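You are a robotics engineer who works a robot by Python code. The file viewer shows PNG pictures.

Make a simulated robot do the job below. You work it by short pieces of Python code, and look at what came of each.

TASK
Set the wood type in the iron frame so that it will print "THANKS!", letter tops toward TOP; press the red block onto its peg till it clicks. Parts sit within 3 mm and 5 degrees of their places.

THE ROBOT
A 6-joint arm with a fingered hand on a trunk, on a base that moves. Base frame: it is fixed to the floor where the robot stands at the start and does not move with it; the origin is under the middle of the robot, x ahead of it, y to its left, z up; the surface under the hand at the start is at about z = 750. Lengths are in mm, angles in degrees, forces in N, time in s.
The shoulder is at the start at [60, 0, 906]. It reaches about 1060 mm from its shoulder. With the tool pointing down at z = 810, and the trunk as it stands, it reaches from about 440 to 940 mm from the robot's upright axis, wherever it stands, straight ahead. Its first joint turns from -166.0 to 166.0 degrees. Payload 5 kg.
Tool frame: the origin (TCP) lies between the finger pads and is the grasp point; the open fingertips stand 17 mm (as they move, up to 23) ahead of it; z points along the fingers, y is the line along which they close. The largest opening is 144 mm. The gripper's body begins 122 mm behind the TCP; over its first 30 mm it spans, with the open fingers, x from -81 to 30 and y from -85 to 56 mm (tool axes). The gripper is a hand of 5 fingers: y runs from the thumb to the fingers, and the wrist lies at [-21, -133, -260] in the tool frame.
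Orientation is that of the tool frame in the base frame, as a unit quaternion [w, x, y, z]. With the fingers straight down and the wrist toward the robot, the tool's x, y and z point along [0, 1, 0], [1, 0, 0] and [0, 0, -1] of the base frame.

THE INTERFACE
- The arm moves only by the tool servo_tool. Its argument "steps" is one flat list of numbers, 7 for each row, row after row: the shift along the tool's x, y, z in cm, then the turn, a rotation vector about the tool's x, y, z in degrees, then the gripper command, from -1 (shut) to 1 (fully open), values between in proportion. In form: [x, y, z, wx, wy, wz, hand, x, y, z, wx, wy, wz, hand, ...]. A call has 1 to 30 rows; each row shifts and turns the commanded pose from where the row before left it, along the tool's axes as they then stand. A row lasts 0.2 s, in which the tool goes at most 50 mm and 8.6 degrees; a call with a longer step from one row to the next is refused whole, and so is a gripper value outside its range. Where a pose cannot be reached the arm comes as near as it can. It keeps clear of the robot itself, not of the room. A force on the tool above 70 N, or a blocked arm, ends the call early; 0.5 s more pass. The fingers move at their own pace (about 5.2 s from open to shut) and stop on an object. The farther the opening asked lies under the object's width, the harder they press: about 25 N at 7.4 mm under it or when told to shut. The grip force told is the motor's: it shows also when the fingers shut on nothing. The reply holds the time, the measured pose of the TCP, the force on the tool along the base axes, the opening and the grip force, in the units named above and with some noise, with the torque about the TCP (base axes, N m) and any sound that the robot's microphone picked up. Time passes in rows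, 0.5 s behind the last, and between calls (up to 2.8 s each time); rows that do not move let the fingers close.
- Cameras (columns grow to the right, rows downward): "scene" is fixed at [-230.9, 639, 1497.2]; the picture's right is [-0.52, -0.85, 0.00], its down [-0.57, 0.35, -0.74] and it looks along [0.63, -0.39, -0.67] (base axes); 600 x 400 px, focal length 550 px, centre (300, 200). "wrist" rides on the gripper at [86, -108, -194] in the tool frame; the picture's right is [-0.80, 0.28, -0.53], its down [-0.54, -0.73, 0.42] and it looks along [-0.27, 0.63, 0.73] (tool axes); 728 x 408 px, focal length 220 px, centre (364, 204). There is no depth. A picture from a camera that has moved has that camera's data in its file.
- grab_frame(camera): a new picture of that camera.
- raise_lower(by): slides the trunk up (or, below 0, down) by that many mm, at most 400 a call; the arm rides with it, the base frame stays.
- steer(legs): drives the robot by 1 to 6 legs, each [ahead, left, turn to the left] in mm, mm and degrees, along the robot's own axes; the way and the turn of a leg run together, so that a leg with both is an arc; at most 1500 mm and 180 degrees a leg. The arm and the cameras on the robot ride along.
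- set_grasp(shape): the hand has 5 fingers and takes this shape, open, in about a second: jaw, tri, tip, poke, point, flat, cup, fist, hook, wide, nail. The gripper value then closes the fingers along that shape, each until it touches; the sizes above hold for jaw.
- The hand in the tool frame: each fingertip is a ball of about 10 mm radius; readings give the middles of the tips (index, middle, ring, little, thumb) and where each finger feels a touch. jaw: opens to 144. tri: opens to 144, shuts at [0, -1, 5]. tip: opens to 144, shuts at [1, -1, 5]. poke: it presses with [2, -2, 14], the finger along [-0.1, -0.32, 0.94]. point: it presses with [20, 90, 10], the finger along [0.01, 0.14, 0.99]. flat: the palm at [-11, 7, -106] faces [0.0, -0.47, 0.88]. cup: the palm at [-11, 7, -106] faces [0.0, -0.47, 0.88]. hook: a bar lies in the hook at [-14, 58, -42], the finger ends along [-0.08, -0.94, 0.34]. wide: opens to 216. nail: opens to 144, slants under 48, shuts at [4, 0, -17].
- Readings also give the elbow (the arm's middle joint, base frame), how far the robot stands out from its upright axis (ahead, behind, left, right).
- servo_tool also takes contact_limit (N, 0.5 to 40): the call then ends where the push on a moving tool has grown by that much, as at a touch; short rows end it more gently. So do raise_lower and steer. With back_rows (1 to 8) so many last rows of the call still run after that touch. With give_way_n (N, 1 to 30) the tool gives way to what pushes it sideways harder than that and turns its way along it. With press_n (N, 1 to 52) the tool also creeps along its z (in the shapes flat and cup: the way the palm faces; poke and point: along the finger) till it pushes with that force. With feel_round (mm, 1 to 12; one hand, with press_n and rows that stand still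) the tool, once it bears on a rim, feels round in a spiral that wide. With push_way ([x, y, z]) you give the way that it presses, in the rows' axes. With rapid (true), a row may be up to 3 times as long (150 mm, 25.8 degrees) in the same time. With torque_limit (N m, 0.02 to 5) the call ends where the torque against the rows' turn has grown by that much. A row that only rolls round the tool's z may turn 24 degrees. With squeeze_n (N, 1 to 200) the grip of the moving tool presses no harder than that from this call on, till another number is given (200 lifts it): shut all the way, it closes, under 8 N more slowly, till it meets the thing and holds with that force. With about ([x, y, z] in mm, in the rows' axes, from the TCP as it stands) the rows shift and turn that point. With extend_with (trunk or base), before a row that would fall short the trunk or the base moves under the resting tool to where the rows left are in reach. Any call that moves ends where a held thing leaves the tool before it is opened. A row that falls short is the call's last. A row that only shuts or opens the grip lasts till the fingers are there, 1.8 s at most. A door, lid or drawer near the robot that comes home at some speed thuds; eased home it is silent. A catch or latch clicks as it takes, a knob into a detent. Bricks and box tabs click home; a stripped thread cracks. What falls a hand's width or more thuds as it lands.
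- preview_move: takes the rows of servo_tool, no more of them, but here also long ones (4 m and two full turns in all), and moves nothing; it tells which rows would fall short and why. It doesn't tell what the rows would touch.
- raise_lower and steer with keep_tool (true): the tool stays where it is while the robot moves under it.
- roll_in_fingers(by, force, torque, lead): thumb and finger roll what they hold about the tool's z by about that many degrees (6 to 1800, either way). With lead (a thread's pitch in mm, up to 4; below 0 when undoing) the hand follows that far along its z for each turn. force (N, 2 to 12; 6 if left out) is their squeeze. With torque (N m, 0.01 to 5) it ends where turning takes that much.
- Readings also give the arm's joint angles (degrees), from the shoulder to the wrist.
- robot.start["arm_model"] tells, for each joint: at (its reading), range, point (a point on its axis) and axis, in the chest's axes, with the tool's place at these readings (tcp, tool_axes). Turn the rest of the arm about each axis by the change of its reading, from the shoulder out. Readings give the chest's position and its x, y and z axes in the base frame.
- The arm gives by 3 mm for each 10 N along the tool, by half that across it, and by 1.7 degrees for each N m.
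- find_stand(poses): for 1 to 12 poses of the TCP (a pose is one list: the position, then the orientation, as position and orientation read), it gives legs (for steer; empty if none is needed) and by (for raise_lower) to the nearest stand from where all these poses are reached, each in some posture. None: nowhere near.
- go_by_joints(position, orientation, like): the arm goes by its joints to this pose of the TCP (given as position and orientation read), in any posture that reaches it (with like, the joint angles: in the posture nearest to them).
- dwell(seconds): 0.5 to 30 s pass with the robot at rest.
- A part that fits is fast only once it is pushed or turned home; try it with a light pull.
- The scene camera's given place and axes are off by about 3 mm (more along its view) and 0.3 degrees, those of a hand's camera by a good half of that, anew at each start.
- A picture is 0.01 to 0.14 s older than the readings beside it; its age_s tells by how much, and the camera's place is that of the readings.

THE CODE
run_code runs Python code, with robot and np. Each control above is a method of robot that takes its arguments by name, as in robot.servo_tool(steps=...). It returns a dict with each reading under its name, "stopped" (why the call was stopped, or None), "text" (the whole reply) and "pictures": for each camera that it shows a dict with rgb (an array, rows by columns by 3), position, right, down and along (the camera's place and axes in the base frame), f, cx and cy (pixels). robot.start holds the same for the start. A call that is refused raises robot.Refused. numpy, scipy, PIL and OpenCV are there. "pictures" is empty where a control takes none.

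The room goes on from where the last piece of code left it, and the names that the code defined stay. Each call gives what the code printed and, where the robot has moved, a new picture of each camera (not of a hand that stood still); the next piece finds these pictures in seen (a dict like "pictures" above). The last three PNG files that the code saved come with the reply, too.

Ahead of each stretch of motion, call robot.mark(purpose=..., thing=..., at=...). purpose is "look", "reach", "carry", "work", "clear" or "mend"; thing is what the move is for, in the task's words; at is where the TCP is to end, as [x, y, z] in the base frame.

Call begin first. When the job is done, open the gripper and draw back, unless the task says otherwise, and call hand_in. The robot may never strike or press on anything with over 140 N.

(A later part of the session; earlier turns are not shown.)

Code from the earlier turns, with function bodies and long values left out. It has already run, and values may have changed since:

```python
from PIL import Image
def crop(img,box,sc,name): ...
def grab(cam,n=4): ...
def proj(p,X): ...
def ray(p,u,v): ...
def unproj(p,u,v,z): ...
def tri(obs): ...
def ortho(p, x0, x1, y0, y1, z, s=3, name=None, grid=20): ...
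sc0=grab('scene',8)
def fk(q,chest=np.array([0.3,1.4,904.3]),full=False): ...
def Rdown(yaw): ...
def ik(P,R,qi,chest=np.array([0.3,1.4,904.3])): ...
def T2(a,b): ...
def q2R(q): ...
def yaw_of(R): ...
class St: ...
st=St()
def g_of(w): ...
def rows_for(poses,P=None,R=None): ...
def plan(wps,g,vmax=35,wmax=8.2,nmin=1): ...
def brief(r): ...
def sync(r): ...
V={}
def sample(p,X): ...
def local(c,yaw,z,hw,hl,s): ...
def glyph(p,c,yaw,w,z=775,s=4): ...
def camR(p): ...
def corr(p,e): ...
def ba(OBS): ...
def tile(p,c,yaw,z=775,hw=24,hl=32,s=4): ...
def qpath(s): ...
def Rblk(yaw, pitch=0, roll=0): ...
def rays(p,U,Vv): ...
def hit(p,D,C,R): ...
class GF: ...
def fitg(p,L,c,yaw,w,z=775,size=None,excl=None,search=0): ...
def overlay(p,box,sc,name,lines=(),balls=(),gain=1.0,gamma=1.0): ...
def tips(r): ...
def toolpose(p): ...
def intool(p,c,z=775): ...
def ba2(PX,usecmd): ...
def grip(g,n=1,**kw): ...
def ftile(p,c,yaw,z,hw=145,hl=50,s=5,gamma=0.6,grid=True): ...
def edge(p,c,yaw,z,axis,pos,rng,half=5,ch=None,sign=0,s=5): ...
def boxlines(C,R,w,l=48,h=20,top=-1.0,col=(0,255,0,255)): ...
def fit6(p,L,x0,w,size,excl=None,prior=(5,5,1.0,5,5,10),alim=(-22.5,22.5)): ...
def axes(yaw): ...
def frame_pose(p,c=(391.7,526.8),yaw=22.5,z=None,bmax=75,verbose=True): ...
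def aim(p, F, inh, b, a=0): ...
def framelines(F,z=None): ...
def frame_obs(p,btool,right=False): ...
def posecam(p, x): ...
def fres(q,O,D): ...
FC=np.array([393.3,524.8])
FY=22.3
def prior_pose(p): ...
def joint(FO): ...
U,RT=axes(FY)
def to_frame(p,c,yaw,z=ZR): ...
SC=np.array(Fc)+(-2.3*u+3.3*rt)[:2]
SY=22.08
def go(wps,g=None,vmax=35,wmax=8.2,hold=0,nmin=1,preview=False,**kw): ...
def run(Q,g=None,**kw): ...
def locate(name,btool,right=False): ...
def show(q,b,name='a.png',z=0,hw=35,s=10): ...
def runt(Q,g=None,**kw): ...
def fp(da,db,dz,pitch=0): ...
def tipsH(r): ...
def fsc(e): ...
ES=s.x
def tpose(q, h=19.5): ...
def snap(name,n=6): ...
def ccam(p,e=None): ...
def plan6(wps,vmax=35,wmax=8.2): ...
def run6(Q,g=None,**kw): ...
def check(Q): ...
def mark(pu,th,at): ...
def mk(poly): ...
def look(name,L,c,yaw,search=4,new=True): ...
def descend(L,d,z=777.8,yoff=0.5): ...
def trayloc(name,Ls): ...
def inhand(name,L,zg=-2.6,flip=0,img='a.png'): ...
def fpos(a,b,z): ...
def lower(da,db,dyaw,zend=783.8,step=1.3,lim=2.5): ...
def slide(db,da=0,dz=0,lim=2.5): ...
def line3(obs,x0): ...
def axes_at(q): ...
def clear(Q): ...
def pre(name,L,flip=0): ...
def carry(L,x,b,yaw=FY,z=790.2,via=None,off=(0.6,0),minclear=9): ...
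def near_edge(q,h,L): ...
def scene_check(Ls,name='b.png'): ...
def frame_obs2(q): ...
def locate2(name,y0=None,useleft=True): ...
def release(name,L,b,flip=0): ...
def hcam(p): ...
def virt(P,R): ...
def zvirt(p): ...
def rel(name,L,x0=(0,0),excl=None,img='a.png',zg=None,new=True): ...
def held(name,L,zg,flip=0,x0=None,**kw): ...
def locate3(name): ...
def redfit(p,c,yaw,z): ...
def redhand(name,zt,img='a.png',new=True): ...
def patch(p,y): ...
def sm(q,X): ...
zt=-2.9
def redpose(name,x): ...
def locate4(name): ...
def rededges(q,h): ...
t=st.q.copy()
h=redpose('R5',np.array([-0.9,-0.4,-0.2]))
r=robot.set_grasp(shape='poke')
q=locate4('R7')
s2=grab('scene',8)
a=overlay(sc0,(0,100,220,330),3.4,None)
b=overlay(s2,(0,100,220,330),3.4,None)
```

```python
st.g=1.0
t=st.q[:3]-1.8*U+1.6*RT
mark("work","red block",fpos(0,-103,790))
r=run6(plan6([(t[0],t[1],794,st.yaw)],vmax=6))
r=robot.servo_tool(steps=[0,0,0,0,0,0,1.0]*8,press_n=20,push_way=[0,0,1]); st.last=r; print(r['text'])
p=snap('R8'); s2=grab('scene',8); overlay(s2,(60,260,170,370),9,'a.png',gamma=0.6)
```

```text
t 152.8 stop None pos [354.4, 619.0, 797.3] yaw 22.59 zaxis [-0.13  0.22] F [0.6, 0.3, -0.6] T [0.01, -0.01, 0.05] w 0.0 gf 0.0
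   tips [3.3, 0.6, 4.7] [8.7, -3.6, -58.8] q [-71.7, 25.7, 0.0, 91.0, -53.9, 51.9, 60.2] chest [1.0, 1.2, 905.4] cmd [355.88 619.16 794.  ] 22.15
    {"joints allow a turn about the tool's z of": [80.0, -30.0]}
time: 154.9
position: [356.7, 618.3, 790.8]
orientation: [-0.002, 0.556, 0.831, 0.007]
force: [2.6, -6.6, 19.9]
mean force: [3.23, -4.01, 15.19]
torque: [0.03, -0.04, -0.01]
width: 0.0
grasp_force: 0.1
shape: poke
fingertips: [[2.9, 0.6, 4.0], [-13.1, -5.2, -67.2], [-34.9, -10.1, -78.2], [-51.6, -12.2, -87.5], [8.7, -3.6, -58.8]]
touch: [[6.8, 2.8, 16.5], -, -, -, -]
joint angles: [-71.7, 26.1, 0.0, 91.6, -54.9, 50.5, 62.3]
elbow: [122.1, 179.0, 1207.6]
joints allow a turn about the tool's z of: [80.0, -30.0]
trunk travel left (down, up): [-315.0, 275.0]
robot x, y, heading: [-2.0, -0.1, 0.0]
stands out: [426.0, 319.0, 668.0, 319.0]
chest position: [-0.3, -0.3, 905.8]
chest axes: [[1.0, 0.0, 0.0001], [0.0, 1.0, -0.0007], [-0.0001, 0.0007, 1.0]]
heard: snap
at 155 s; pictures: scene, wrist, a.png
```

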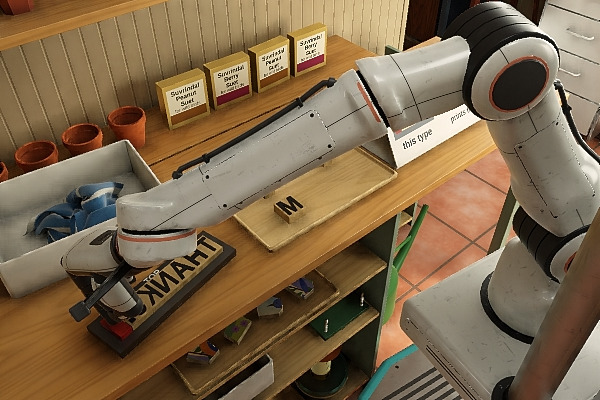

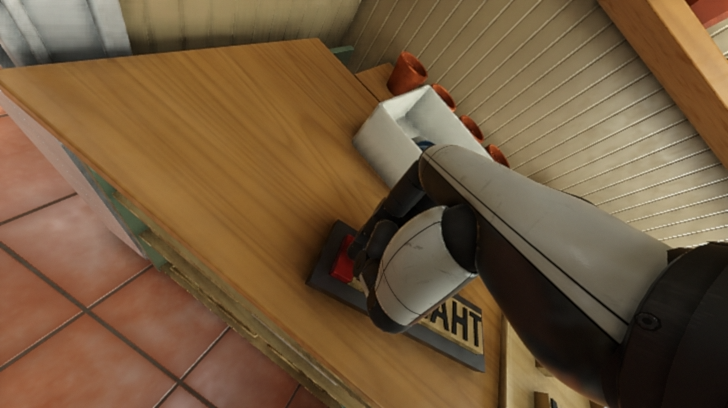

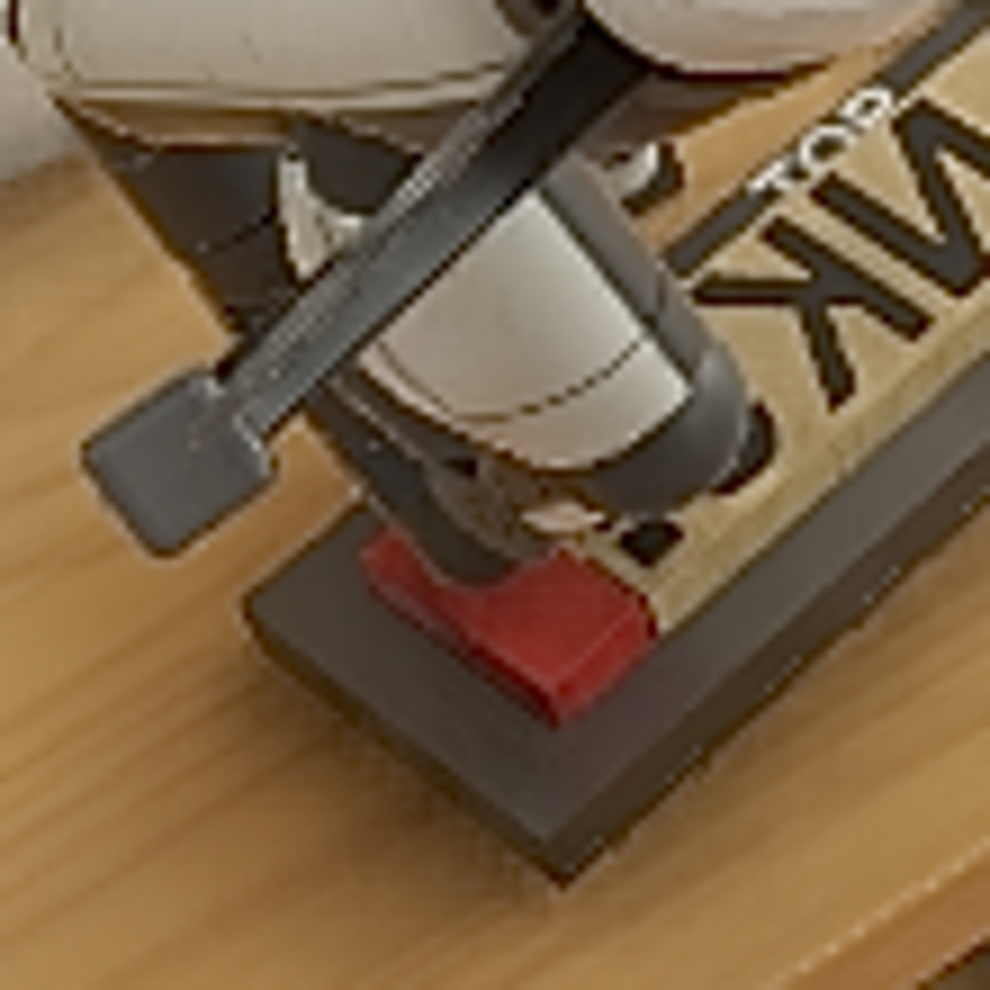

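```python
st.q[2]=783; st.P,st.R=tpose(st.q)
Q=plan6([(st.q[0],st.q[1],822,st.yaw),(380,540,890,21),(430,380,915,18)],vmax=35)
assert check(Q)
mark("clear","red block",(430,380,915))
r=run6(Q,1.0)
scene_check([('T',102),('H',71),('A',35.5),('N',-1),('K',-34),('S',-64),('!',-85.5)])
s2=grab('scene',8); qs=to_frame(s2,SC,SY); ch=[1,-1.5,0]
print('far edges: red',edge(qs,(0,0),0,10,'a',24,(-112,-97),ch=[1,0,0],sign=-1,half=3),'type',[round(edge(qs,(0,0),0,10,'a',24.5,(b-6,b+6),ch=[1,0,0],sign=-1,half=2),2) for b in (-85,-64,-34,35,71,102)])
print('red right edge',edge(qs,(0,0),0,10,'b',-94,(-20,20),ch=[0,1,0],sign=1,half=3))
q0s=to_frame(sc0,SC,SY)
for c in (q0s,qs): print('frame',edge(c,(0,0),0,0,'a',41,(-125,-100)),edge(c,(0,0),0,0,'a',-41,(80,120),ch=[0,0,1],sign=1),edge(c,(0,0),0,0,'b',133,(-35,35),half=3))
p=snap('end'); Image.fromarray(ftile(to_frame(p,FC,FY),(0,0),0,10,gamma=0.8)).save('a.png')
Image.fromarray(np.vstack([np.array(ortho(corr(v,ES),430,780,380,800,839,1.6)) for v in (sc0,s2)])).save('c.png')
```

```text
12 every row is in reach
t 157.7 stop None pos [428.4, 377.6, 910.0] yaw 18.23 zaxis [-0.25  0.04] F [0.7, 0.4, -0.2] T [0.02, 0.05, 0.01] w 0.0 gf 0.0
   tips [3.7, 1.2, 5.3] [8.7, -3.6, -58.8] q [-51.5, -6.4, 0.0, 114.3, -41.6, 50.8, 35.8] chest [1.0, 2.2, 905.3] cmd [430. 380. 915.] 18.0
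    {"joints allow a turn about the tool's z of": [120.0, -140.0]}
T a 0.25 b 102.22 yaw 0.10 [22.14 40.12] 0.24
H a 0.14 b 70.95 yaw -0.00 [28.02 40.85] 0.23
A a -0.29 b 35.61 yaw -0.50 [30.72 40.01] 0.29
N a -0.07 b -0.82 yaw -0.32 [29.82 41.02] 0.33
K a -0.11 b -34.24 yaw 0.25 [25.07 40.75] 0.32
S a 0.08 b -63.61 yaw -0.73 [20.41 40.  ] 0.27
! a 0.49 b -84.71 yaw 0.30 [ 8.24 40.17] 0.21
far edges: red 23.9318597049819 type [24.52, 24.29, 24.0, 23.86, 24.07, 24.55]
red right edge -92.5077387290508
frame 40.57025881615922 -40.77537595330764 132.96807709781234
frame 40.54696065536992 -40.82745872982201 132.93553837440544
at 158 s; pictures: scene, wrist, b.png, a.png, c.png
```

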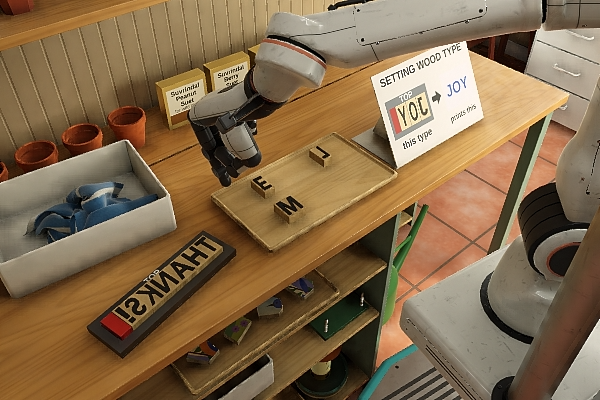

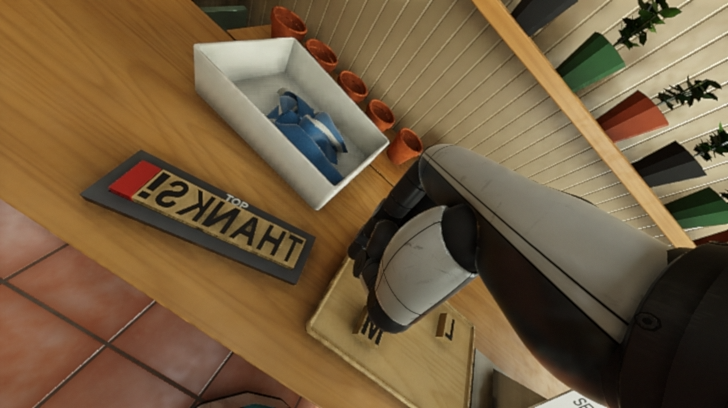

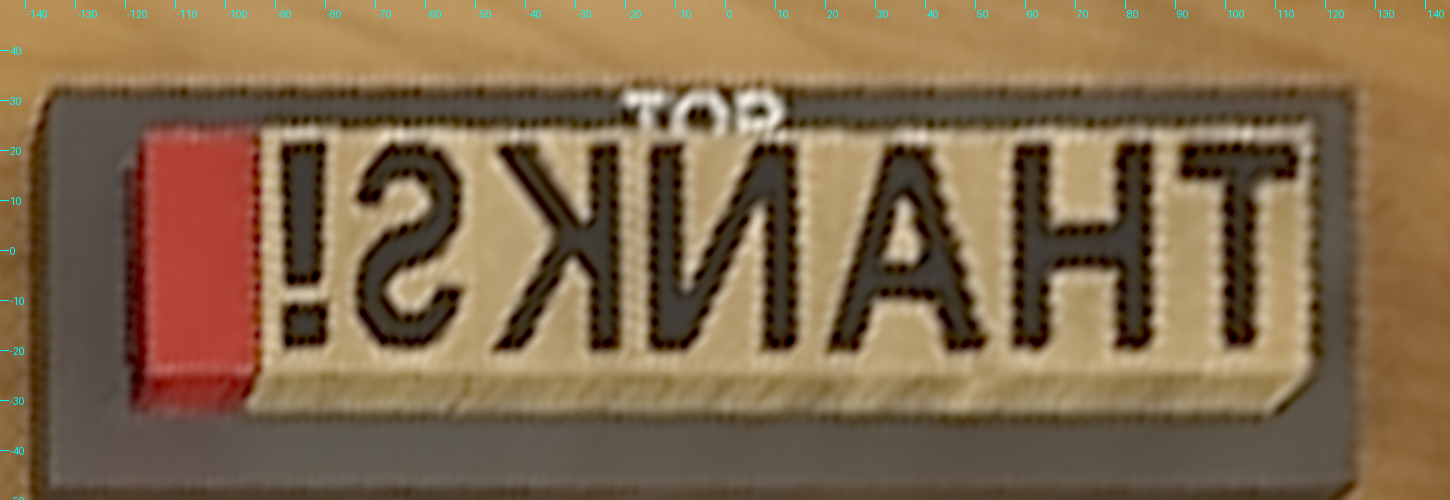

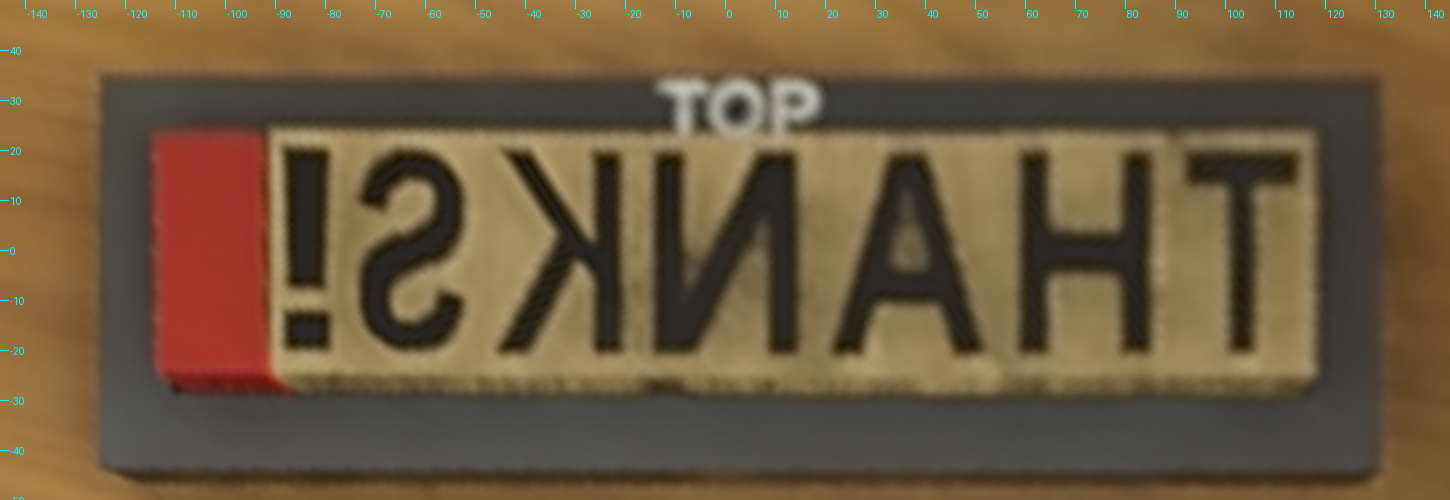

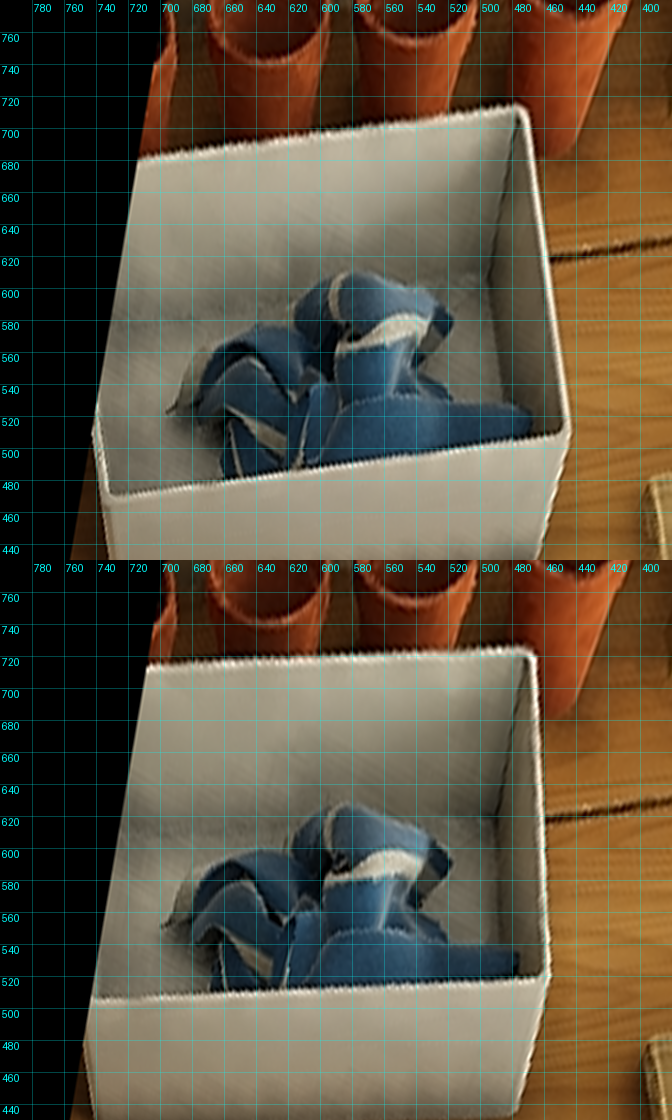

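```python
mark("clear","red block",(428,378,910))
r=robot.set_grasp(shape='jaw'); print(r['width'],r['force'],r['position'])
s3=grab('scene',8); D=np.abs(s3['rgb']-s2['rgb']).mean(2); print('frame area change',D[228:360,85:240].max(),'box area change',D[140:300,0:178].max())
```

```text
136.1 [0.6, 1.3, 0.6] [428.5, 378.0, 909.7]
frame area change 12.833333333333334 box area change 33.416666666666664
at 163 s; pictures: scene, wrist
```

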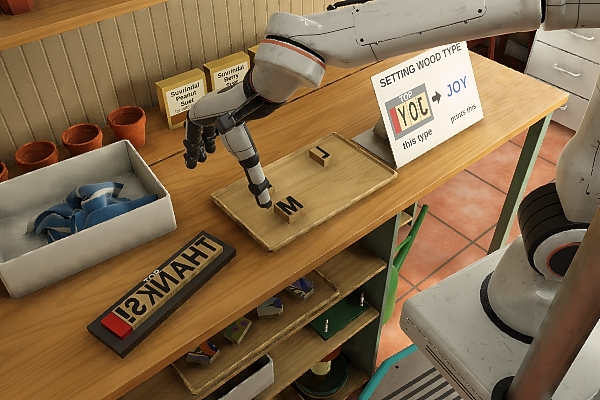

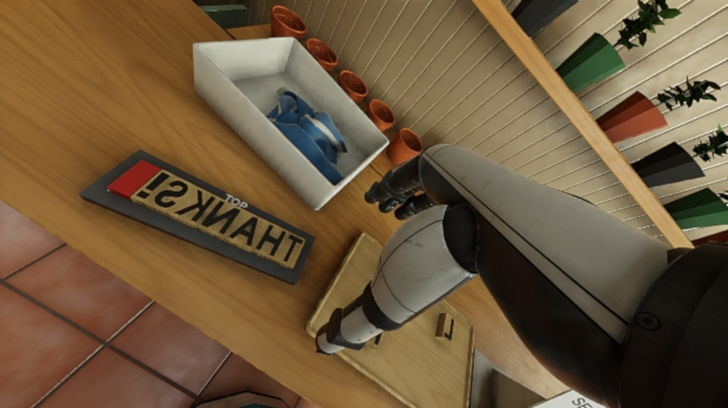

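Request:
hand_in()

```text
Handed in.
```

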